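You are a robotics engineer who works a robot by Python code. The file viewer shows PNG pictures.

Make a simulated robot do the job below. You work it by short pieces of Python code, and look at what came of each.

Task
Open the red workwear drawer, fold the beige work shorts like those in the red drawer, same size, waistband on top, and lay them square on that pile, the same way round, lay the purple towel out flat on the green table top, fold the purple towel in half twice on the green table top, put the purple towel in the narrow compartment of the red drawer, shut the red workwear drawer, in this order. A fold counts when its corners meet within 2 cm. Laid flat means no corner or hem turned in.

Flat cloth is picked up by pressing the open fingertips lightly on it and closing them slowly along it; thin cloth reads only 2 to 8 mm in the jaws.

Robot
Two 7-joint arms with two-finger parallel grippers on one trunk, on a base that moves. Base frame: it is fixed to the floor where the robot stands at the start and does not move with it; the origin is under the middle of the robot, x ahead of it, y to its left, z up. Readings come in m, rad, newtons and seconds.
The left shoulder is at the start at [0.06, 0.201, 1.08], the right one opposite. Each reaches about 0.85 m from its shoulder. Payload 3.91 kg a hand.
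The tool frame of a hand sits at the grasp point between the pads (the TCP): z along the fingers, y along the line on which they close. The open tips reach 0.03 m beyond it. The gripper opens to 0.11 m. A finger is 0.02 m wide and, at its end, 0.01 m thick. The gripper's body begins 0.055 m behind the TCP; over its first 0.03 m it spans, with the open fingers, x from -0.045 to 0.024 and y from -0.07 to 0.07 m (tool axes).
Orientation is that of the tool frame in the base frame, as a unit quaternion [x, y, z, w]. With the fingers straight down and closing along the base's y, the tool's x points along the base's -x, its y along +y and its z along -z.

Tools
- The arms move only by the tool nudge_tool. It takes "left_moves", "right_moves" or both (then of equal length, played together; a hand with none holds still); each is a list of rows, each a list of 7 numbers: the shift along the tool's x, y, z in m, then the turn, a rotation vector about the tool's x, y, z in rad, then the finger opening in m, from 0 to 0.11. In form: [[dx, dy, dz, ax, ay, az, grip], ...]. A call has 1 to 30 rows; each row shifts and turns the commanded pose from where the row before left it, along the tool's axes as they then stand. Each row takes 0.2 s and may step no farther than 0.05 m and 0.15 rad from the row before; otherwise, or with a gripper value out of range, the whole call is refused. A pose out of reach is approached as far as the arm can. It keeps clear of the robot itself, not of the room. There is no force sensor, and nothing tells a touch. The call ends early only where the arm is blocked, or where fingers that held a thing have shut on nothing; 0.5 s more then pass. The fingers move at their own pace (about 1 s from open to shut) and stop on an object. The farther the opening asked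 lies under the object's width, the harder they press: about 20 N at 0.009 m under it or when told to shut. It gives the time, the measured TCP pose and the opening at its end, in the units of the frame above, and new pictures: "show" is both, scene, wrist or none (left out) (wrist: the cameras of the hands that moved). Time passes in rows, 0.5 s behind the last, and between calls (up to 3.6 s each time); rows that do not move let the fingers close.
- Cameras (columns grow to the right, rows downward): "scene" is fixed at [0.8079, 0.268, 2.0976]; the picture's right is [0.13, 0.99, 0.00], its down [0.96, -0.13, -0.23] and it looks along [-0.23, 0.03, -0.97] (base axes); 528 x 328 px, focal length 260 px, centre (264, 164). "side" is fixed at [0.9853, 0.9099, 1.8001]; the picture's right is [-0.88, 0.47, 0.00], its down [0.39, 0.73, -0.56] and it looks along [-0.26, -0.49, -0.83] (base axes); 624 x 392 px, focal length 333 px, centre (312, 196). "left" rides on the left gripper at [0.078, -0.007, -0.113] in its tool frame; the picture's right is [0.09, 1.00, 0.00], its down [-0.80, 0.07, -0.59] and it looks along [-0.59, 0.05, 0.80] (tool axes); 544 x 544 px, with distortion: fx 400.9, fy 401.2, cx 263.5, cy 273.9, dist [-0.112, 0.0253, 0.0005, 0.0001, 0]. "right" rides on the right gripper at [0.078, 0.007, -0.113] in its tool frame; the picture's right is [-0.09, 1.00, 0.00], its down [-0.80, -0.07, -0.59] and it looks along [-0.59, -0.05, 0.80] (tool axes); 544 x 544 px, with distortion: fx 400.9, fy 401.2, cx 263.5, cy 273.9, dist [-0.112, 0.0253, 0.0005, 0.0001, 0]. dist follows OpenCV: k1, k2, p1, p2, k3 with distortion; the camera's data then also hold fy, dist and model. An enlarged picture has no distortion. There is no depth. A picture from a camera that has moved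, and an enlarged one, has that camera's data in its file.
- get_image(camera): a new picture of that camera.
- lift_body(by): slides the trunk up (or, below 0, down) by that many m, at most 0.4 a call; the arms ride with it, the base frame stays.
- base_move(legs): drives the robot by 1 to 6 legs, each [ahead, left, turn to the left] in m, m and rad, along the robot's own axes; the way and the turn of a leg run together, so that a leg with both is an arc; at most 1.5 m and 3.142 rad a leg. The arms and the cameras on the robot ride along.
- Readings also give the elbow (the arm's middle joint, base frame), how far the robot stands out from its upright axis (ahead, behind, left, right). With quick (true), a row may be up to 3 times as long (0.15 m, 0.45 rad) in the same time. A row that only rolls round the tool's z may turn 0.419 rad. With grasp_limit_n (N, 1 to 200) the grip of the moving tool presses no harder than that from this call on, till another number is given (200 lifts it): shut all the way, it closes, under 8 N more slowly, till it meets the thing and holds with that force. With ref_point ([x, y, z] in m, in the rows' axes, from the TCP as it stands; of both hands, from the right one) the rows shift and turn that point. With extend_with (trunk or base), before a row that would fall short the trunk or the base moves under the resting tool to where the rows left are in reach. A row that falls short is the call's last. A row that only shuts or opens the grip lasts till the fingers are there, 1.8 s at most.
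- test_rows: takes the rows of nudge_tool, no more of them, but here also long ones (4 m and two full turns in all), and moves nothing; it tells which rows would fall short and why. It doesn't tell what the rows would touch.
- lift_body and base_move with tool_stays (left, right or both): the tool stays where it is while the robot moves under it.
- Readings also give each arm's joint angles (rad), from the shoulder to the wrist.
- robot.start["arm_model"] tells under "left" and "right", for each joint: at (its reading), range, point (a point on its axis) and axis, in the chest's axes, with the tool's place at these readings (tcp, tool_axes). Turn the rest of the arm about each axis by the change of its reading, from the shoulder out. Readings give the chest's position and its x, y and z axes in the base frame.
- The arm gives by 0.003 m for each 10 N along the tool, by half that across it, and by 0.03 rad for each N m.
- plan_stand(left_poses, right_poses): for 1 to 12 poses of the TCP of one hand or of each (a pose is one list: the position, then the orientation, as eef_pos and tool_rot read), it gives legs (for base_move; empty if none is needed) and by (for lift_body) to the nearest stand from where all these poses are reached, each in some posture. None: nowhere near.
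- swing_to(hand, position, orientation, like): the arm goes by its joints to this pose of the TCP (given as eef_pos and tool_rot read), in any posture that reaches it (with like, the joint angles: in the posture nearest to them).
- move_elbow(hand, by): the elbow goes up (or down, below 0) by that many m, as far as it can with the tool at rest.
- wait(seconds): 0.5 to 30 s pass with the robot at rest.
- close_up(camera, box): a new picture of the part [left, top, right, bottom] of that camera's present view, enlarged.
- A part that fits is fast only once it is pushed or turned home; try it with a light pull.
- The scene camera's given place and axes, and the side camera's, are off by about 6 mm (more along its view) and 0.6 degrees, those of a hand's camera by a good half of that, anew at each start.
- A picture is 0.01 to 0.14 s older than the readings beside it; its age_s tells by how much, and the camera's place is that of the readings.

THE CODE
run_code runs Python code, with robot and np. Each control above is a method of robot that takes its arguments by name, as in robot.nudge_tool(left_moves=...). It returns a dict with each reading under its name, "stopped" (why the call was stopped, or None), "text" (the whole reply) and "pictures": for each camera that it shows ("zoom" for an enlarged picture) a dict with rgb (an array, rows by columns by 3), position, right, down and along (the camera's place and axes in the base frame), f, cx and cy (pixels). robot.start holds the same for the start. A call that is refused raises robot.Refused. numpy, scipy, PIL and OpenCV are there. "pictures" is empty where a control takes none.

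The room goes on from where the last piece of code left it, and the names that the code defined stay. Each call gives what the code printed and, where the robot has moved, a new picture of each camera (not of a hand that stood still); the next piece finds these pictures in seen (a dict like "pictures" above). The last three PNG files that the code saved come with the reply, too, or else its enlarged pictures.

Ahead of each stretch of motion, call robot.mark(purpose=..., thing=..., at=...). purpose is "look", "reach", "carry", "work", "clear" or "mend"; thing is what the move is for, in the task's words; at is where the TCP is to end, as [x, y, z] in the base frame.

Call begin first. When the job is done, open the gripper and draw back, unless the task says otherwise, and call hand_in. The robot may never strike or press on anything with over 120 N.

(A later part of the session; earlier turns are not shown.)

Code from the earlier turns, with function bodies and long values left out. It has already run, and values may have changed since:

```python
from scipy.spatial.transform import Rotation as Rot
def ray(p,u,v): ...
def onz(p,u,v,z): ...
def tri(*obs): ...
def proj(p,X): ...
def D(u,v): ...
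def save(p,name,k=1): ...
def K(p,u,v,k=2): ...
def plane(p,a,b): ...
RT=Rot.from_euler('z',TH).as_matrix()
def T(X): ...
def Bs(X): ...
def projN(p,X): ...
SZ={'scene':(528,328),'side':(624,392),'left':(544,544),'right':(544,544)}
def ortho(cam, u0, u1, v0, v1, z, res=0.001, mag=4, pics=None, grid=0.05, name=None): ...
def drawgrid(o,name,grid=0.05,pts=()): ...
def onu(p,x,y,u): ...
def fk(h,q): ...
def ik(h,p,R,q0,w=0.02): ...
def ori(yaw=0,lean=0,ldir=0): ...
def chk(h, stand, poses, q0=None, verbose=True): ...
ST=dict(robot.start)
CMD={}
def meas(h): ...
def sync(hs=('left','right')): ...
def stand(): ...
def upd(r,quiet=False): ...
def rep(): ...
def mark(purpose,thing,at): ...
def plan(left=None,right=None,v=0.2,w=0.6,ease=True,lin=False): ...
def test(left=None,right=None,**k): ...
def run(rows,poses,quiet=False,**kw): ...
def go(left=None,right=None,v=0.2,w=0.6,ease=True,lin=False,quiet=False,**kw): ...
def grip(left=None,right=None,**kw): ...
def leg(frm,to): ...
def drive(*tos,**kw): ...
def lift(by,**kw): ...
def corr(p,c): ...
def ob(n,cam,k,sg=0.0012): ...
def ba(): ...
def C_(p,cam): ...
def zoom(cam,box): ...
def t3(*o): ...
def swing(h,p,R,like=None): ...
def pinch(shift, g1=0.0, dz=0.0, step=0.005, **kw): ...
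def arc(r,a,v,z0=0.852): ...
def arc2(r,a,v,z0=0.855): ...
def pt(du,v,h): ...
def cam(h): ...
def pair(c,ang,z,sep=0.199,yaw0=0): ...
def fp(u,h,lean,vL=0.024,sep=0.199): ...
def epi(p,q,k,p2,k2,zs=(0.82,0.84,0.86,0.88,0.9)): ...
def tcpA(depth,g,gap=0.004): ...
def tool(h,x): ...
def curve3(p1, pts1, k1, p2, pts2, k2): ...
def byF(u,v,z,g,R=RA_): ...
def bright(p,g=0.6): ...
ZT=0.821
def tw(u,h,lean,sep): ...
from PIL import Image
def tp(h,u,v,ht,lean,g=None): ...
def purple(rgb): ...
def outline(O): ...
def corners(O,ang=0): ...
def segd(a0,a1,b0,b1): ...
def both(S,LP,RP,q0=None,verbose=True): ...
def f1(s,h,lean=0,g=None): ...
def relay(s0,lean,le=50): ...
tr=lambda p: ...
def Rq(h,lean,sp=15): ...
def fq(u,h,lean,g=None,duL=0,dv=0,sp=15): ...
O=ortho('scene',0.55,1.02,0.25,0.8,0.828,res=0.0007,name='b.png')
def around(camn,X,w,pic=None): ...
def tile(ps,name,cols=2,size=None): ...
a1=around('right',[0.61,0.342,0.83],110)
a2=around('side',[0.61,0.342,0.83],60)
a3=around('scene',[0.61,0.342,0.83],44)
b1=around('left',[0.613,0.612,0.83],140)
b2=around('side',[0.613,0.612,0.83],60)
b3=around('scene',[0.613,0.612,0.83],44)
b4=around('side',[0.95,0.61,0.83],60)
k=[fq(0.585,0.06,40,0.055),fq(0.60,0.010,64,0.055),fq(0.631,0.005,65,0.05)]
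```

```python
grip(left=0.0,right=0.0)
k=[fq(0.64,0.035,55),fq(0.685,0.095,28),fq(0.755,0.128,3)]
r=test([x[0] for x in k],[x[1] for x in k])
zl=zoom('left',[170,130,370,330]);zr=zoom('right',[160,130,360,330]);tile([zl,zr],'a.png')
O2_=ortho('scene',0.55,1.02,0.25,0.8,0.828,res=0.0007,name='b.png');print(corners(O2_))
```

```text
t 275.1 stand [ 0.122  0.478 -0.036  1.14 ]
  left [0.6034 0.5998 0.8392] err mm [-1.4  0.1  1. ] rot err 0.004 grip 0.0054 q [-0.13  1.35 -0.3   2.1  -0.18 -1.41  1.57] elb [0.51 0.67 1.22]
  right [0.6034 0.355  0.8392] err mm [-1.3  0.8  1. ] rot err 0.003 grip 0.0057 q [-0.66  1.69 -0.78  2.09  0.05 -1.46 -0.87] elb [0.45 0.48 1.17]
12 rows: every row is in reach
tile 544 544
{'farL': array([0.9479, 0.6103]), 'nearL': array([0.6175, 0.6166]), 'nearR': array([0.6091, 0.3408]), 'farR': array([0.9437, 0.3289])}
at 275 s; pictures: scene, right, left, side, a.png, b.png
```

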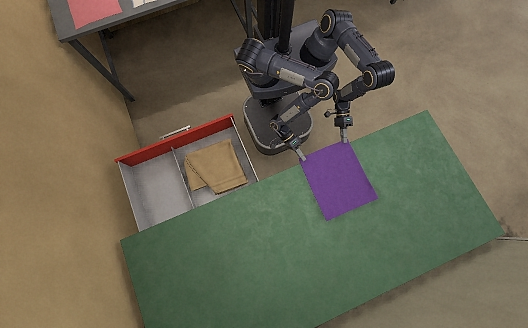

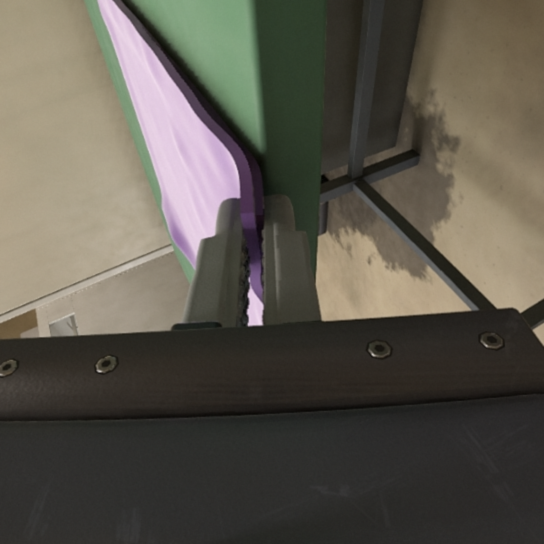

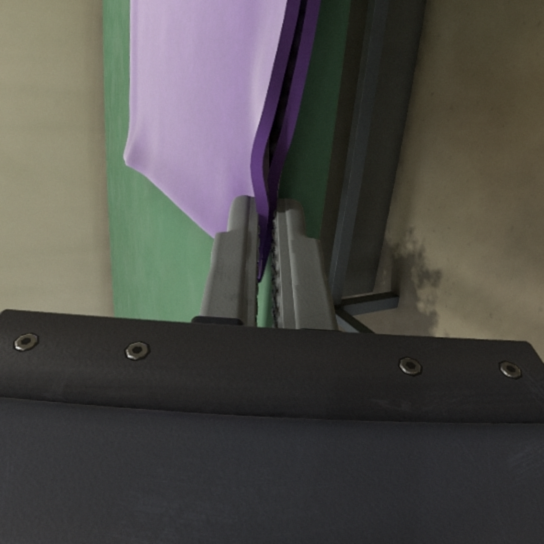

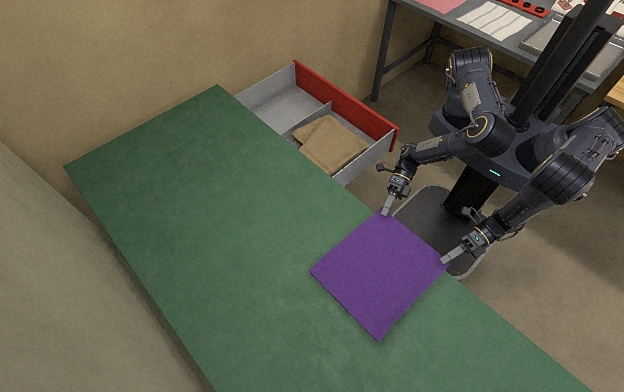

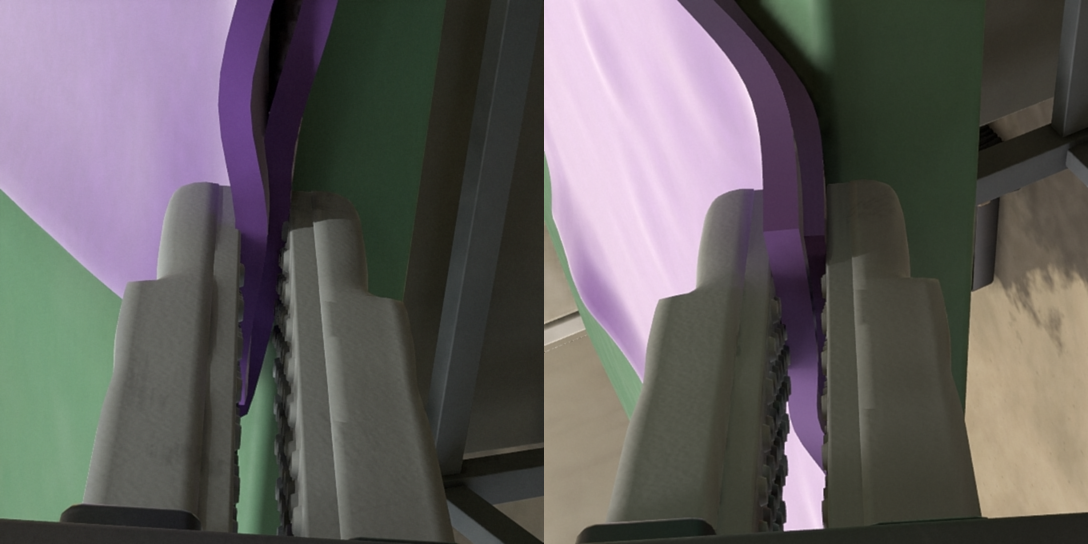

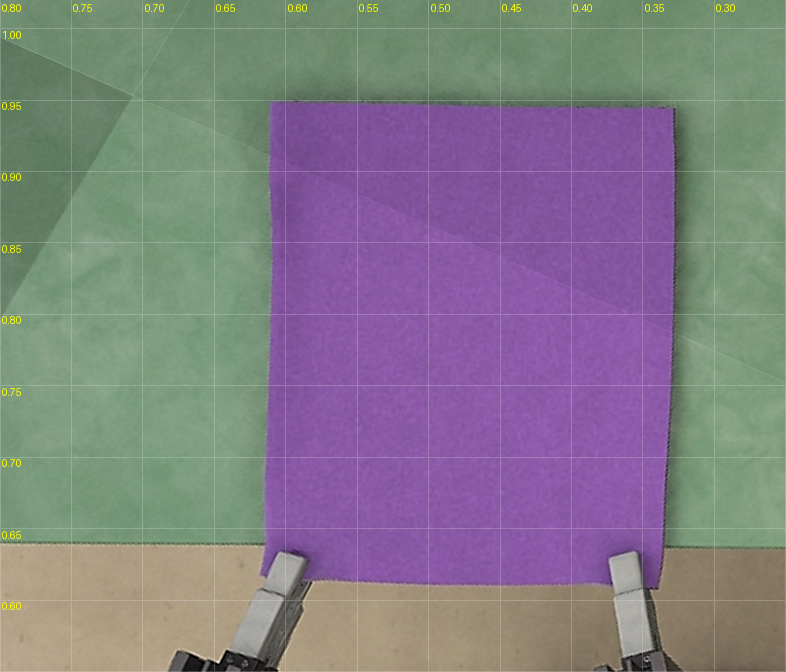

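```python
k=[fq(0.634,0.03,57),fq(0.68,0.095,28,duL=0.002,dv=-0.002),fq(0.765,0.128,0,duL=0.004,dv=-0.0035)]
mark('work','fold the purple towel in half again',fq(0.92,0.03,-48)[1][0])
r=test([x[0] for x in k],[x[1] for x in k]);assert 'every row' in r['text']
go(left=[x[0] for x in k],right=[x[1] for x in k],v=0.12,w=0.6)
keep={h:CMD[h] for h in('left','right')}
r=drive((0.46,0.472,0),tool_stays='both');print(r['stopped'])
for h in keep: print(h,keep[h][0],CMD[h][0])
```

```text
12 rows: every row is in reach
t 278.2 stand [ 0.122  0.478 -0.036  1.14 ]
  left [0.7682 0.5965 0.979 ] err mm [-0.8  0.2  1. ] rot err 0.004 grip 0.0051 q [-0.04  1.09  0.08  0.91 -0.17  1.15  1.72] elb [0.48 0.72 1.29]
  right [0.7634 0.3507 0.9783] err mm [-1.6 -0.   0.3] rot err 0.002 grip 0.0054 q [-0.44  1.29 -1.05  0.93 -2.2  -1.32  1.23] elb [0.47 0.37 1.28]
t 285.7 stand [ 0.459  0.473 -0.094  1.14 ]
  left [0.7648 0.5965 0.9794] err mm [0. 0. 0.] rot err 0.000 grip 0.0051 q [-0.1   0.38  0.05  2.36 -0.25  0.43  1.95] elb [0.64 0.77 1.44]
  right [0.7604 0.351  0.9795] err mm [0. 0. 0.] rot err 0.000 grip 0.0054 q [-1.13  0.77 -1.18  2.37 -2.11 -0.74  0.74] elb [0.62 0.39 1.44]
None
left [0.769  0.5963 0.978 ] [0.7648 0.5965 0.9794]
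right [0.765  0.3507 0.978 ] [0.7604 0.351  0.9795]
at 286 s; pictures: scene, right, left, side
```

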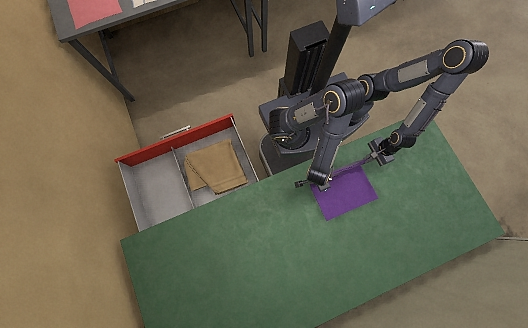

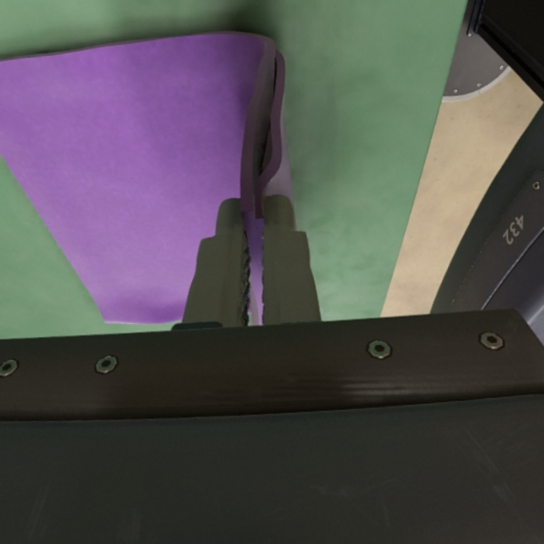

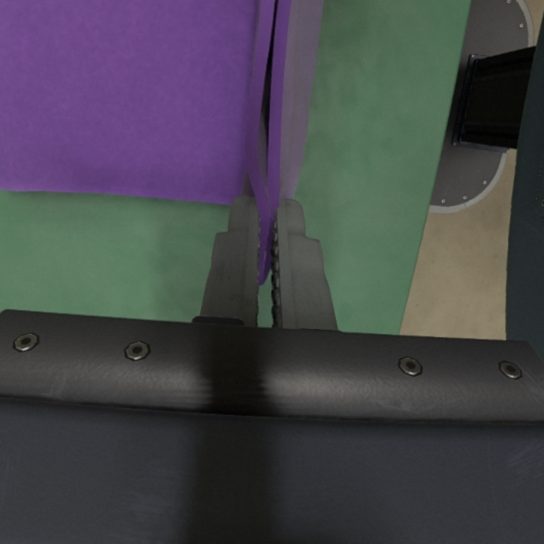

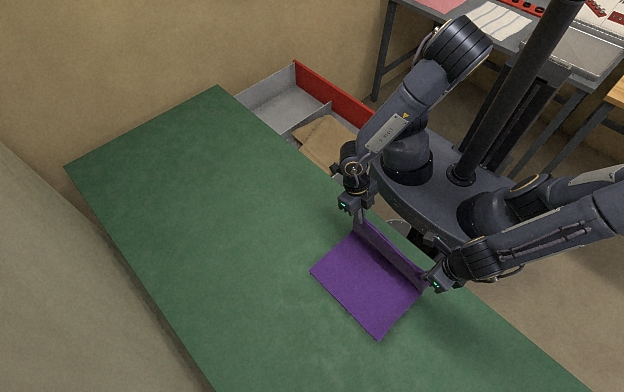

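```python
O2_=ortho('scene',0.7,1.02,0.25,0.8,0.828,res=0.0007,name='b.png');print(corners(O2_))
k=[fq(0.85,0.095,-25,duL=0.006,dv=-0.005),fq(0.90,0.052,-43,duL=0.008,dv=-0.0065),fq(0.918,0.032,-48,duL=0.009,dv=-0.0065)]
r=test([x[0] for x in k],[x[1] for x in k])
both(stand(),[x[0] for x in k],[x[1] for x in k],q0={h:ST[h+'_joint angles'] for h in('left','right')})
```

```text
{'farL': array([0.9486, 0.6096]), 'nearL': array([0.7526, 0.6733]), 'nearR': array([0.7526, 0.3338]), 'farR': array([0.943 , 0.3289])}
10 rows: every row is in reach
   d 0.246 err [0. 0.] qL [ 0.02  0.84  0.09  1.67 -0.12  1.06  1.84] qR [-0.71  1.17 -1.05  1.7  -2.3  -1.33  1.07]
   d 0.246 err [0. 0.] qL [ 0.06  1.24  0.07  1.09 -0.07  1.53  1.83] qR [-0.43  1.45 -0.97  1.14 -2.34 -1.72  1.3 ]
   d 0.246 err [0. 0.] qL [ 0.06  1.41  0.07  0.83 -0.06  1.71  1.83] qR [-0.31  1.56 -0.94  0.89 -2.33 -1.84  1.4 ]
at 286 s; pictures: scene, side, b.png
```

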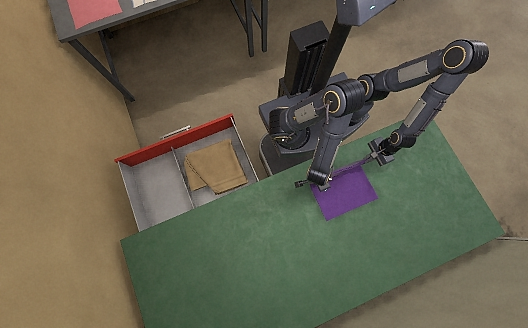

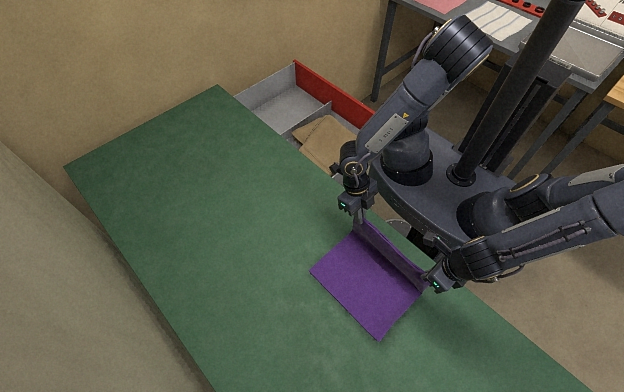

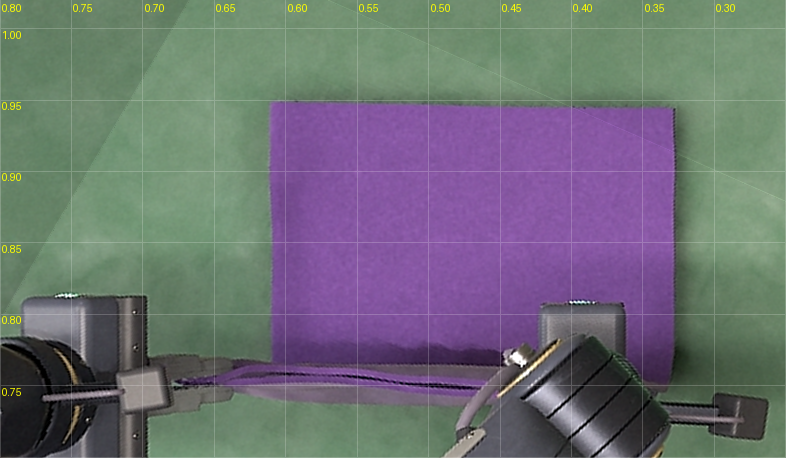

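```python
go(left=[x[0] for x in k],right=[x[1] for x in k],v=0.11,w=0.6)
zl=zoom('left',[130,100,400,370]);zr=zoom('right',[130,70,400,340]);tile([zl,zr],'a.png')
O2_=ortho('scene',0.7,1.02,0.25,0.8,0.838,res=0.0006,name='b.png');print(corners(O2_))
```

```text
t 288.7 stand [ 0.458  0.473 -0.094  1.14 ]
  left [0.9483 0.5936 0.8725] err mm [-0.3  0.3  0.1] rot err 0.004 grip 0.0051 q [ 0.05  1.38  0.04  0.86 -0.04  1.69  1.82] elb [0.85 0.71 1.19]
  right [0.9394 0.3479 0.8721] err mm [-0.1  0.2 -0.3] rot err 0.003 grip 0.0054 q [-0.31  1.54 -0.91  0.91 -2.37 -1.83  1.4 ] elb [0.84 0.36 1.18]
tile 544 544
{'farL': array([0.9348, 0.6182]), 'nearL': array([0.7884, 0.6056]), 'nearR': array([0.789 , 0.3314]), 'farR': array([0.9432, 0.3278])}
at 289 s; pictures: scene, right, left, side, a.png, b.png
```

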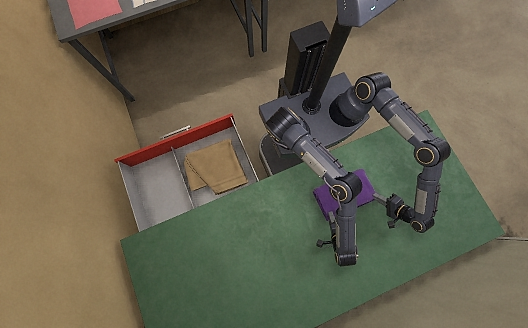

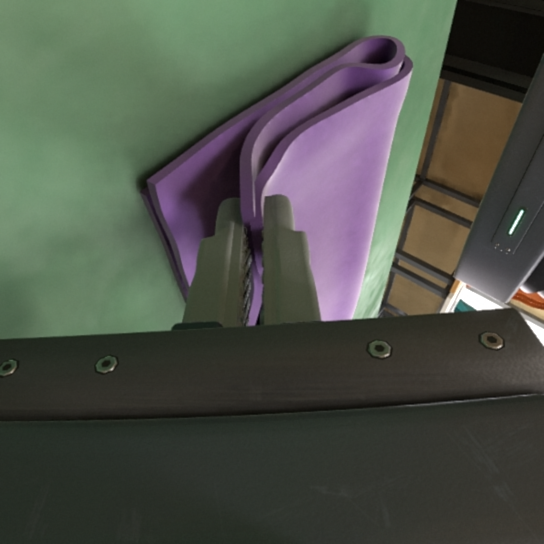

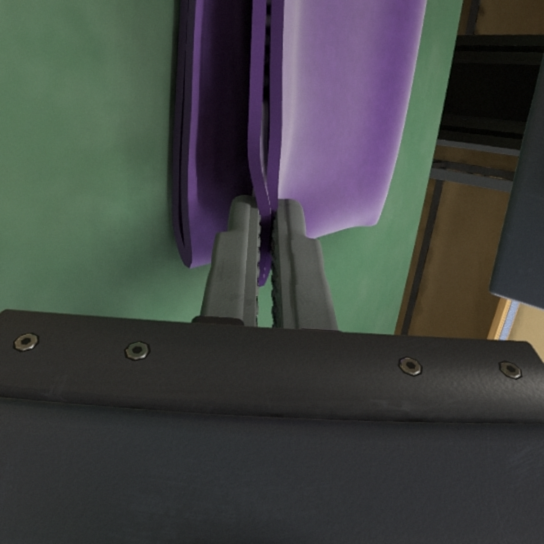

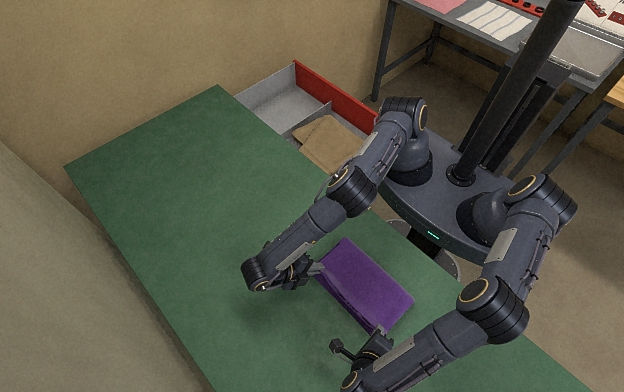

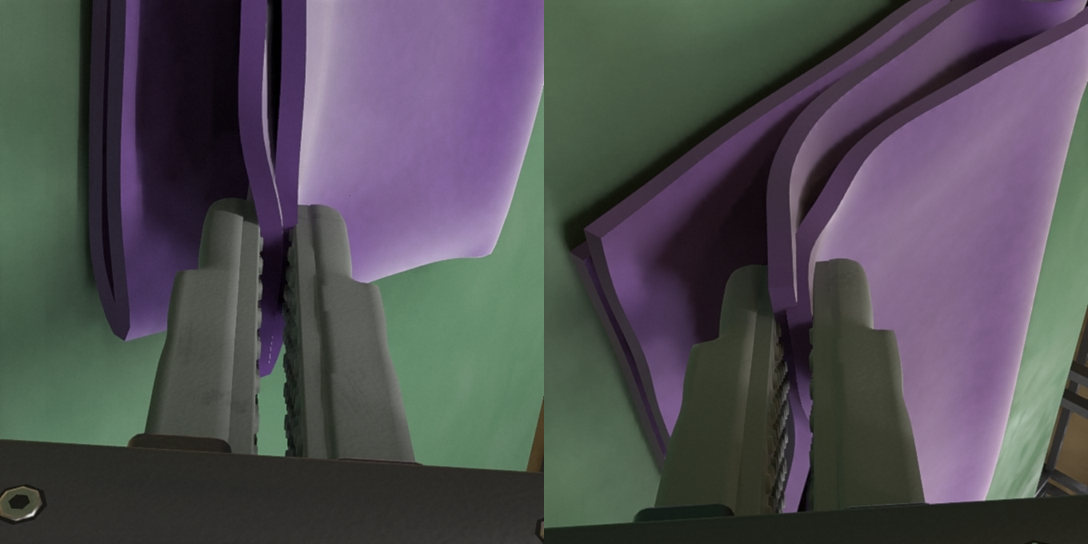

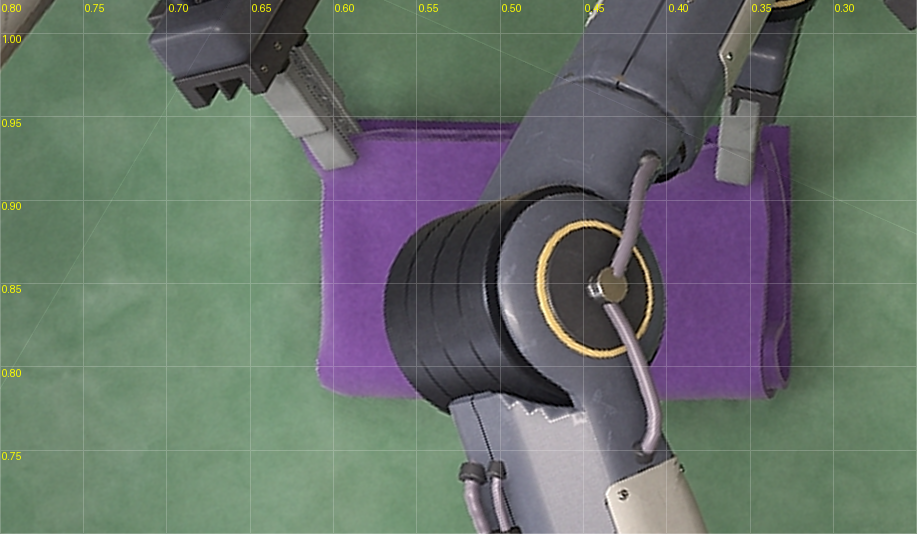

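```python
def inpad(h,p,x,y,yy=0):
    o,d=ray(p,x,y);o=T(o);d=RT.T@d;pp,R_=meas(h)[:2];n=R_[:,1]
    t=((pp+n*yy-o)@n)/(d@n);return o+d*t
sc_=around('scene',[0.93,0.335,0.84],44);sd_=around('side',[0.93,0.335,0.84],60);tile([sc_,sd_],'a.png')
X=lambda x,y:(zr,x-544,y)
print('L2 top corner',T(onz(*X(603,236),0.8305)),T(onz(*X(586,231),0.826)))
print('L1 corner',T(onz(*X(570,252),0.8215)),T(onz(*X(580,252),0.8255)))
pp,R_=meas('right')[:2];print('tip',pp+R_[:,2]*0.03)
pp,R_=meas('left')[:2];print('tip',pp+R_[:,2]*0.03)
```

```text
tile 624 392
L2 top corner [0.9445 0.3303 0.8305] [0.945  0.3308 0.826 ]
L1 corner [0.9475 0.3363 0.8215] [0.9475 0.3343 0.8255]
tip [0.9179 0.3557 0.8527]
tip [0.9268 0.5858 0.853 ]
at 289 s; pictures: a.png
```

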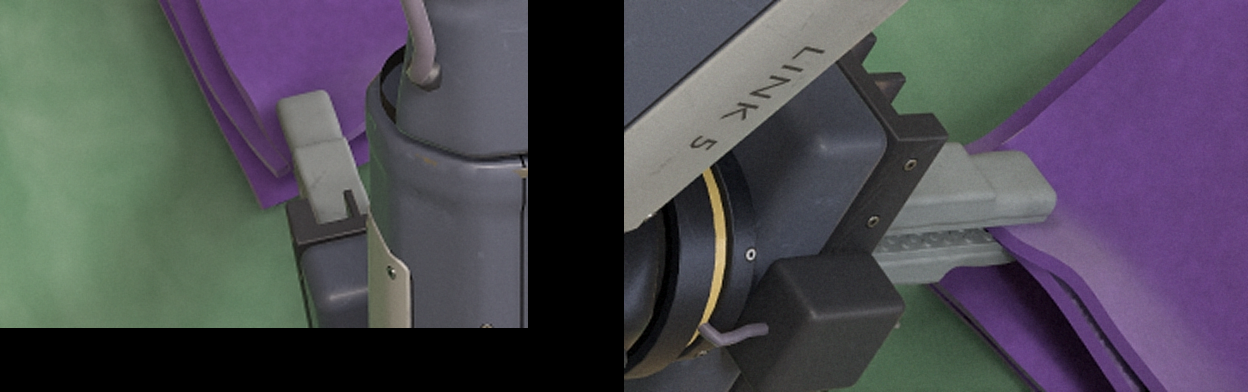

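```python
print('held L3',t3(K(zr,797-544,302,1),K(sc_,279,175,1)))
print('held L3 under',t3(K(zr,770-544,289,1),K(sc_,276,179,1)))
print('L2',t3(K(zr,603-544,236,1),K(sc_,264,208,1)))
```

```text
held L3 (array([0.9343, 0.3321, 0.8689]), [0.0007, 0.0007])
held L3 under (array([0.9353, 0.3315, 0.8637]), [0.0005, 0.0005])
L2 (array([0.9453, 0.329 , 0.8321]), [0.0, 0.0])
at 289 s; pictures: none, as the robot has not moved
```

```python
k1=[fq(0.922,0.030,-48,duL=0.008,dv=-0.007)]
k2=[fq(0.95,0.029,-38,0.022,duL=0.006,dv=-0.007),fq(0.985,0.026,-25,0.022,duL=0.003,dv=-0.007),fq(0.99,0.085,-8,0.035,dv=-0.007)]
r=test([x[0] for x in k1+k2],[x[1] for x in k1+k2]);assert 'every row' in r['text']
go(left=[x[0] for x in k1],right=[x[1] for x in k1],v=0.05,quiet=True)
mark('clear','purple towel',k2[-1][1][0])
grip(left=0.022,right=0.022)
go(left=[x[0] for x in k2],right=[x[1] for x in k2],v=[0.08,0.1,0.15],w=0.6)
a1=around('right',[0.93,0.335,0.835],220);a2=around('side',[0.93,0.335,0.835],60);a3=around('scene',[0.93,0.335,0.835],44);tile([a1,a2,a3],'a.png')
O2_=ortho('side',0.7,1.02,0.25,0.8,0.838,res=0.0006,name='b.png');print(corners(O2_))
```

```text
8 rows: every row is in reach
t 290.2 stand [ 0.459  0.473 -0.094  1.14 ]
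  left [0.9519 0.5922 0.8706] err mm [ 0.4 -0.5  0.2] rot err 0.004 grip 0.0222 q [ 0.05  1.4   0.04  0.83 -0.04  1.7   1.82] elb [0.85 0.71 1.19]
  right [0.9437 0.3474 0.87  ] err mm [ 0.1  0.1 -0.4] rot err 0.003 grip 0.0225 q [-0.3   1.55 -0.91  0.87 -2.37 -1.84  1.42] elb [0.84 0.36 1.18]
t 292.4 stand [ 0.459  0.473 -0.094  1.14 ]
  left [0.9943 0.5924 0.9348] err mm [ 0.3 -0.4  0.1] rot err 0.002 grip 0.0336 q [-0.01  0.95  0.06  1.38 -0.15  0.96  1.76] elb [0.79 0.74 1.33]
  right [0.9944 0.3466 0.934 ] err mm [ 0.3 -0.6 -0.7] rot err 0.004 grip 0.0339 q [-0.57  1.22 -1.    1.36 -2.24 -1.2   1.1 ] elb [0.78 0.39 1.31]
tile 624 544
{'farL': array([0.9516, 0.5732]), 'nearL': array([0.7932, 0.6092]), 'nearR': array([0.7878, 0.3302]), 'farR': array([0.9408, 0.3314])}
at 292 s; pictures: scene, right, left, side, a.png, b.png
```

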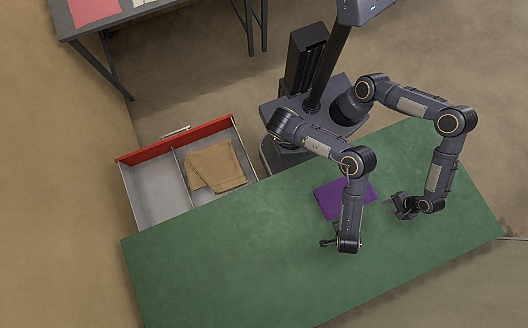

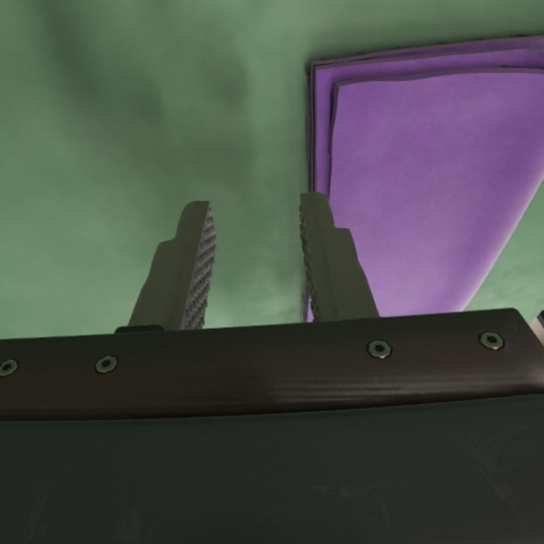

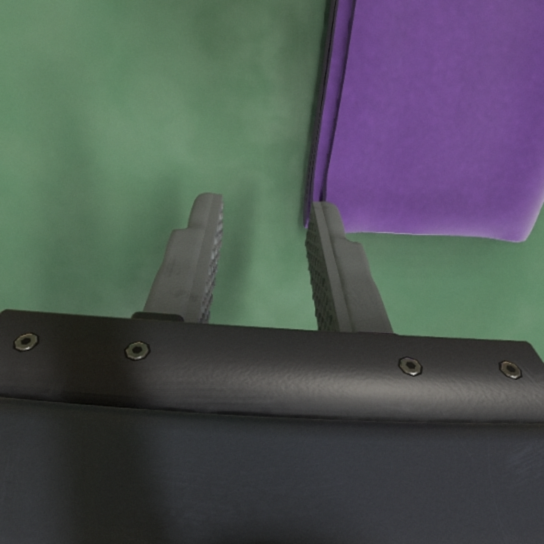

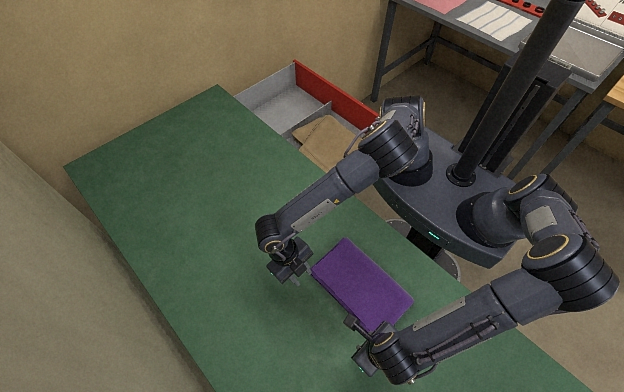

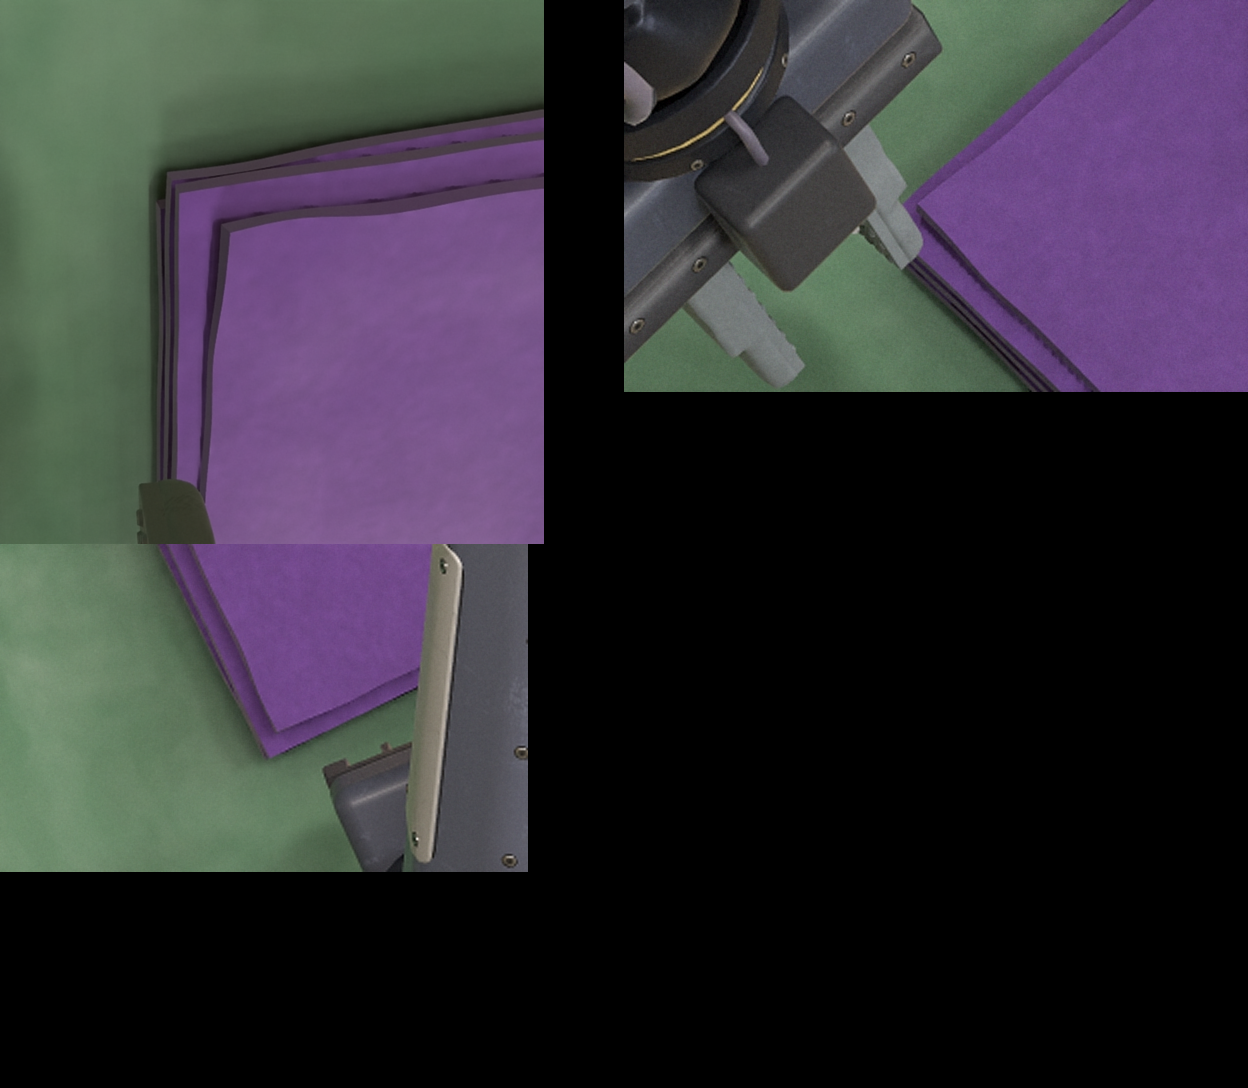

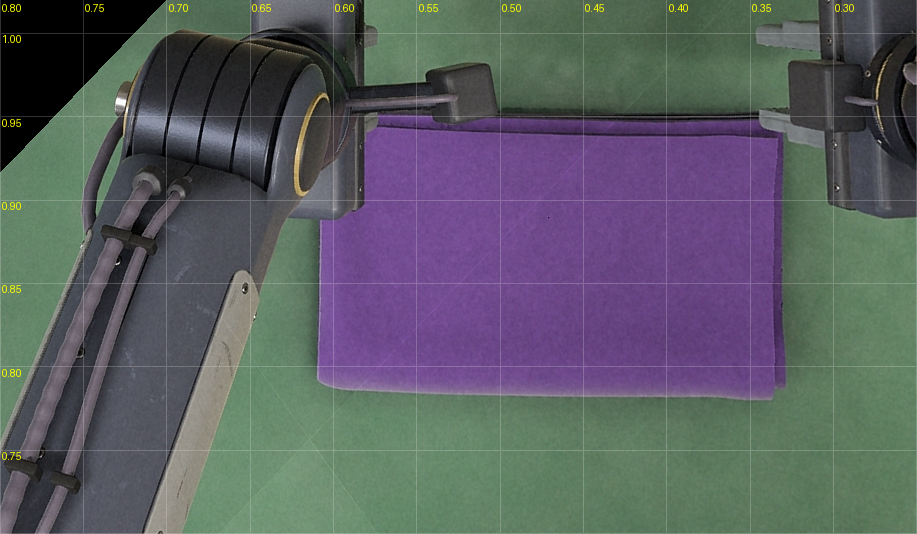

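```python
L4=t3(K(a1,230,233,1),K(a3,279,731-544,1));L3=t3(K(a1,179,192,1),K(a3,270,757-544,1));print('L4',L4,'L3',L3)
print('L2',T(onz(*K(a1,167,172,1),0.827)),'L1',T(onz(*K(a1,158,202,1),0.8215)))
print('L4 side',t3(K(a1,230,233,1),K(a2,918-624,207,1)))
c1=around('scene',[0.795,0.335,0.835],44);c2=around('side',[0.795,0.335,0.835],60);c3=around('side',[0.795,0.61,0.835],60);c4=around('left',[0.795,0.61,0.835],200);tile([c4,c2,c1,c3],'a.png')
```

```text
L4 (array([0.9396, 0.3354, 0.8443]), [0.0001, 0.0001]) L3 (array([0.948 , 0.33  , 0.8342]), [0.0002, 0.0002])
L2 [0.9489 0.329  0.827 ] L1 [0.9494 0.3377 0.8215]
L4 side (array([0.9392, 0.3362, 0.843 ]), [0.0001, 0.0001])
tile 624 544
at 292 s; pictures: a.png
```

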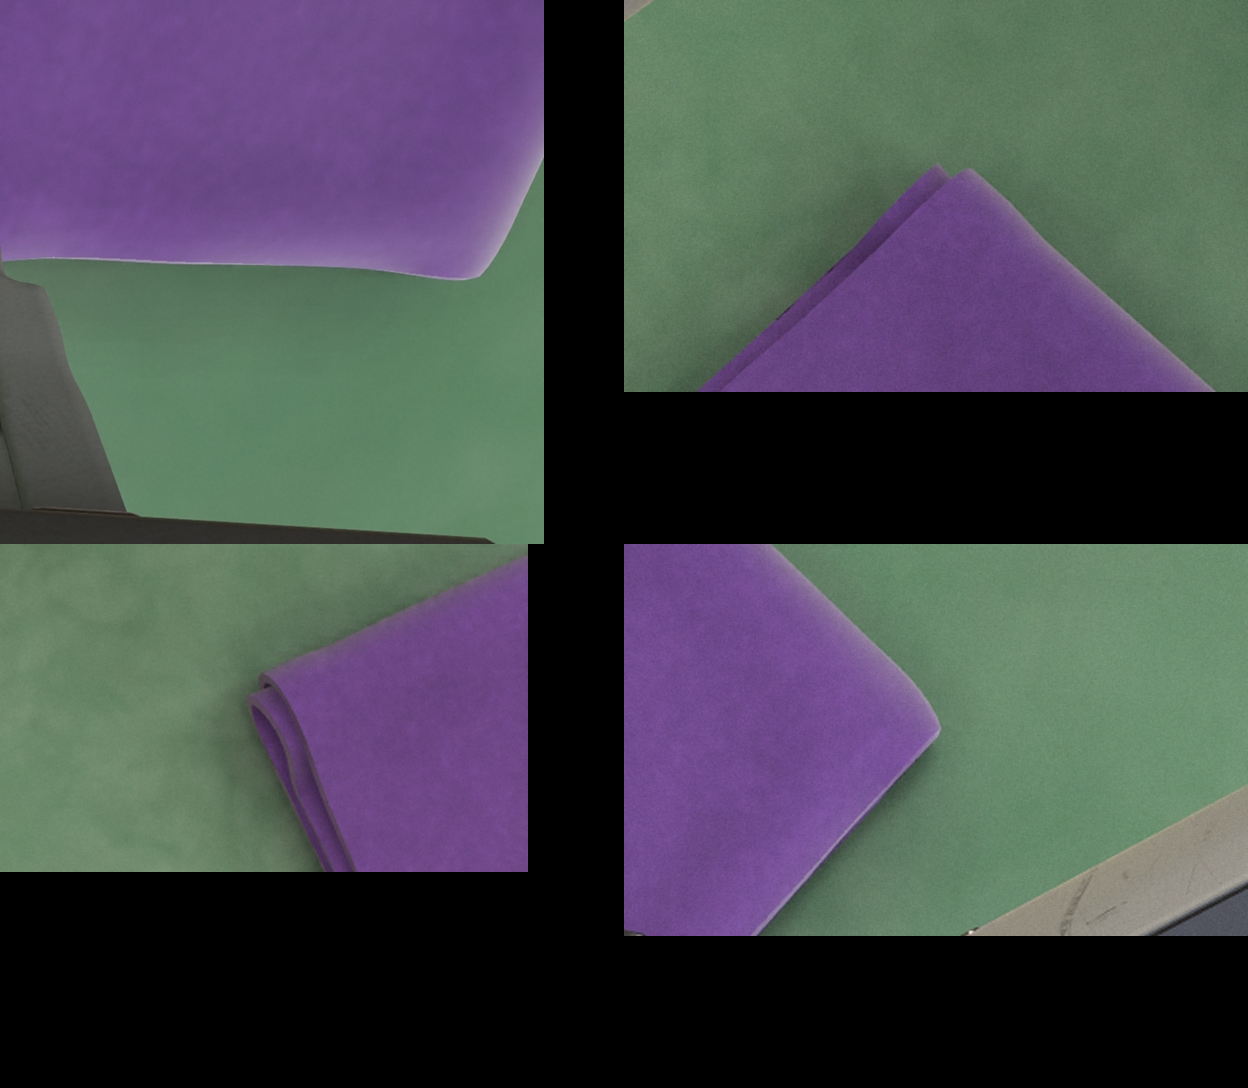

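```python
Rv=ori(90)
def tipz(h): return ZT+0.03+h
mark('work','fold the purple towel: smooth the top corner',[0.931,0.351,tipz(0.0125)])
Rr=[([0.935,0.352,tipz(0.045)],Rv,0.0),([0.923,0.352,tipz(0.024)],Rv,0.0),([0.923,0.352,tipz(0.013)],Rv,0.0),([0.931,0.3515,tipz(0.013)],Rv,0.0),([0.932,0.3515,tipz(0.03)],Rv,0.0),([0.90,0.36,tipz(0.07)],Rv,0.0)]
r=test(None,Rr);assert 'every row' in r['text']
go(right=Rr[:3],v=[0.12,0.08,0.04],w=0.6)
go(right=Rr[3:],v=[0.025,0.06,0.12],lin=True)
a1=around('right',[0.93,0.335,0.835],200);a2=around('side',[0.93,0.335,0.835],60);a3=around('scene',[0.93,0.335,0.835],44);a4=around('left',[0.93,0.335,0.835],100);tile([a1,a2,a3,a4],'a.png')
```

```text
8 rows: every row is in reach
t 294.1 stand [ 0.459  0.473 -0.094  1.14 ]
  left [0.9943 0.5927 0.935 ] err mm [ 0.2 -0.1  0.3] rot err 0.003 grip 0.0336 q [-0.01  0.95  0.06  1.37 -0.15  0.96  1.76] elb [0.79 0.74 1.33]
  right [0.9228 0.3519 0.8649] err mm [-0.2 -0.1  0.9] rot err 0.003 grip 0.0 q [-0.8   1.31 -0.97  1.75 -2.13 -0.73  1.01] elb [0.74 0.46 1.3 ]
t 296.1 stand [ 0.459  0.473 -0.094  1.14 ]
  left [0.9944 0.5927 0.9349] err mm [ 0.3 -0.1  0.2] rot err 0.003 grip 0.0336 q [-0.01  0.95  0.06  1.37 -0.15  0.96  1.76] elb [0.79 0.74 1.33]
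  right [0.9001 0.3597 0.9206] err mm [ 0.1 -0.3 -0.4] rot err 0.003 grip 0.0 q [-0.94  1.2  -1.07  1.85 -2.2  -0.8   1.06] elb [0.7  0.47 1.34]
tile 624 544
at 296 s; pictures: scene, right, side, a.png
```

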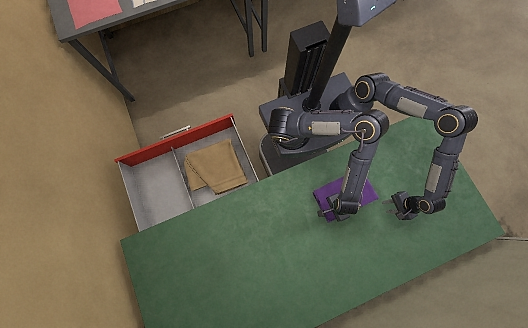

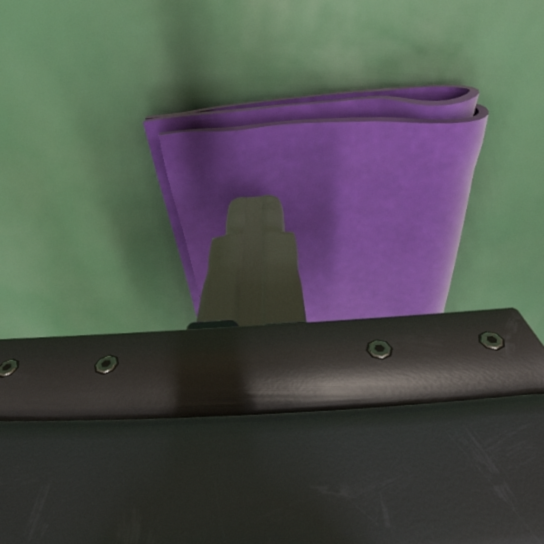

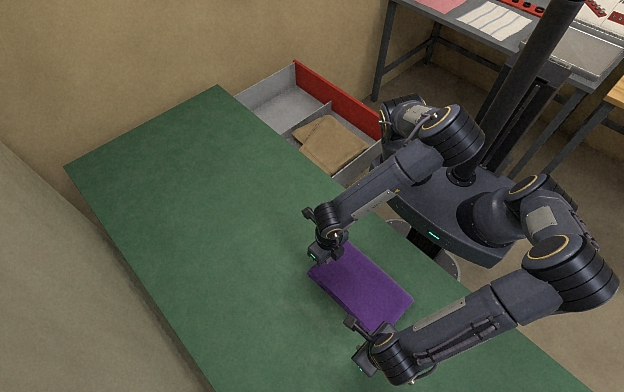

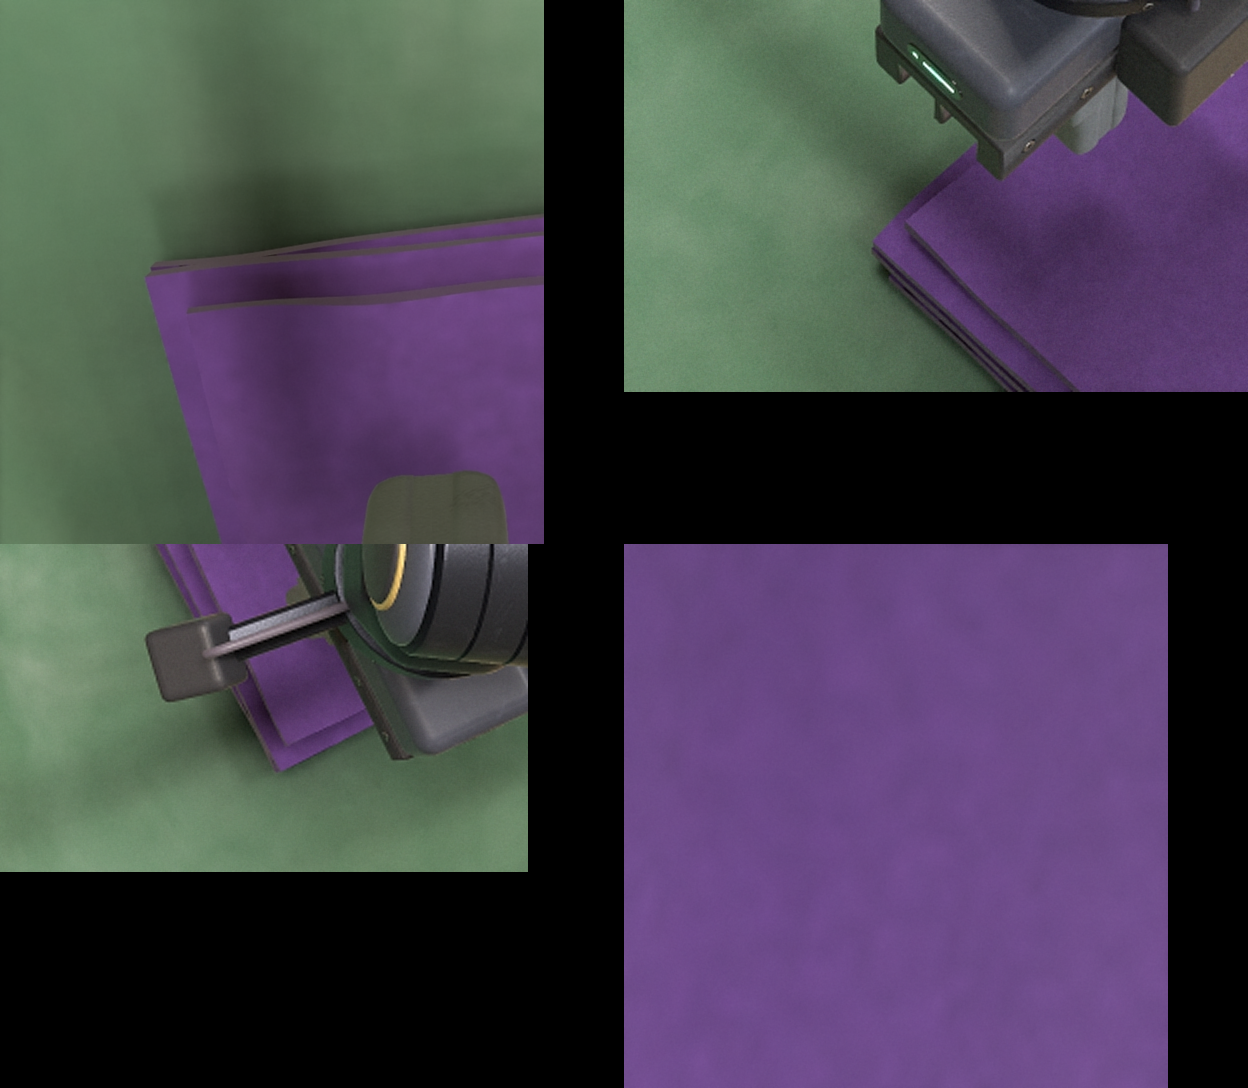

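```python
print('L4',t3(K(a1,188,314,1),K(a2,906-624,223,1),K(a3,286,745-544,1)))
print('L3',t3(K(a1,146,279,1),K(a2,872-624,246,1),K(a3,279,770-544,1)))
print('L1',T(onz(*K(a2,888-624,278,1),0.8235)))
a2=around('side',[0.95,0.335,0.83],52);save(a2,'a.png',2)
```

```text
L4 (array([0.9458, 0.3365, 0.8429]), [0.0008, 0.0009, 0.0008])
L3 (array([0.9547, 0.332 , 0.8329]), [0.0011, 0.0006, 0.0013])
L1 [0.9556 0.3404 0.8235]
at 296 s; pictures: a.png
```

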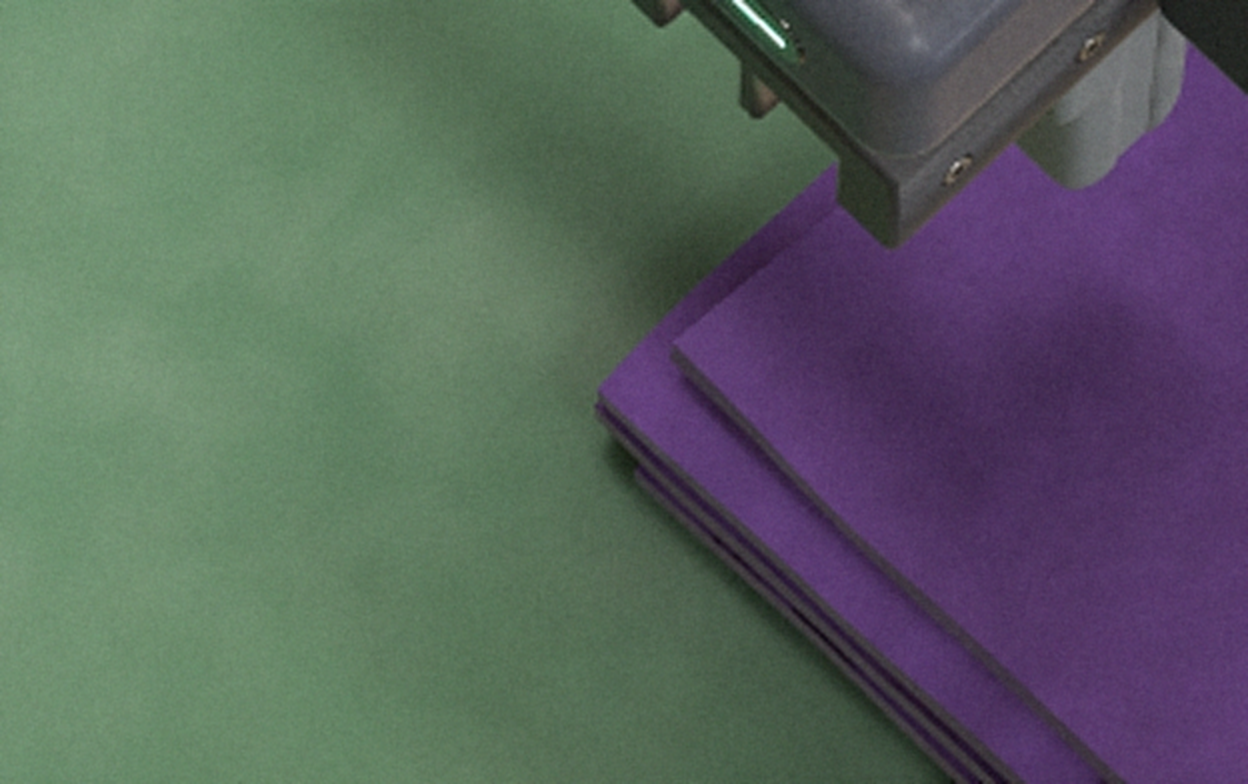

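```python
def two(uo,hi,g,lam,v):
    R_=ori(90,lam,0);e=np.array([np.cos(np.radians(lam)),0,np.sin(np.radians(lam))])
    inner=np.array([uo-e[0]*g,v,ZT+hi]);c=inner+e*g/2
    return (c-R_[:,2]*0.03,R_,g)
vq=0.350
app=[two(0.962,0.04,0.025,-14,vq),two(0.959,0.022,0.025,-16,vq),two(0.9575,0.0125,0.025,-16,vq)]
st=[two(0.9575,0.0125,g,l,vq) for g,l in((0.0215,-18.5),(0.018,-22),(0.0145,-26))]
off=[two(0.9585,0.024,0.0145,-24,vq),two(0.965,0.06,0.0145,-15,vq)]
r=test(None,app+st+off);assert 'every row' in r['text']
mark('work','fold the purple towel: square the top corner',st[-1][0])
go(right=app,v=[0.12,0.08,0.04])
rr=[];ps_=[];p0,R0=CMD['right']
for p_,R_,g in st+[st[-1]]:
    rr.append([*map(float,R0.T@(p_-p0)),*map(float,Rot.from_matrix(R0.T@R_).as_rotvec()),float(g)]);ps_.append((p_,R_,g));p0,R0=p_,R_
run({'right':rr},{'right':ps_})
zr=zoom('right',[150,100,370,320]);save(zr,'b.png',1.5)
go(right=off,v=[0.06,0.12])
a1=around('right',[0.95,0.335,0.835],200);a2=around('side',[0.95,0.335,0.835],52);a3=around('scene',[0.95,0.335,0.835],44);tile([a1,a2,a3],'a.png')
```

```text
8 rows: every row is in reach
t 298.0 stand [ 0.459  0.473 -0.094  1.14 ]
  left [0.9943 0.5927 0.935 ] err mm [ 0.2 -0.1  0.3] rot err 0.003 grip 0.0336 q [-0.01  0.95  0.06  1.37 -0.15  0.96  1.76] elb [0.79 0.74 1.33]
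  right [0.9548 0.3501 0.8594] err mm [1.1 0.1 0.5] rot err 0.003 grip 0.0246 q [-0.65  1.44 -1.03  1.36 -2.32 -1.17  1.23] elb [0.78 0.45 1.25]
t 299.1 stand [ 0.459  0.473 -0.094  1.14 ]
  left [0.9942 0.5927 0.9349] err mm [ 0.1 -0.1  0.2] rot err 0.003 grip 0.0336 q [-0.01  0.95  0.06  1.37 -0.15  0.96  1.76] elb [0.79 0.74 1.33]
  right [0.964  0.35   0.8579] err mm [-0.1  0.   0.6] rot err 0.005 grip 0.0156 q [-0.55  1.51 -1.03  1.13 -2.39 -1.41  1.31] elb [0.8  0.43 1.22]
t 300.5 stand [ 0.459  0.473 -0.094  1.14 ]
  left [0.9943 0.5927 0.935 ] err mm [ 0.2 -0.1  0.3] rot err 0.003 grip 0.0336 q [-0.01  0.95  0.06  1.37 -0.15  0.96  1.76] elb [0.79 0.74 1.33]
  right [0.9656 0.35   0.9076] err mm [-0.2 -0.  -0.5] rot err 0.006 grip 0.0144 q [-0.69  1.37 -1.08  1.35 -2.35 -1.24  1.24] elb [0.77 0.44 1.28]
tile 624 544
at 300 s; pictures: scene, right, side, b.png, a.png
```

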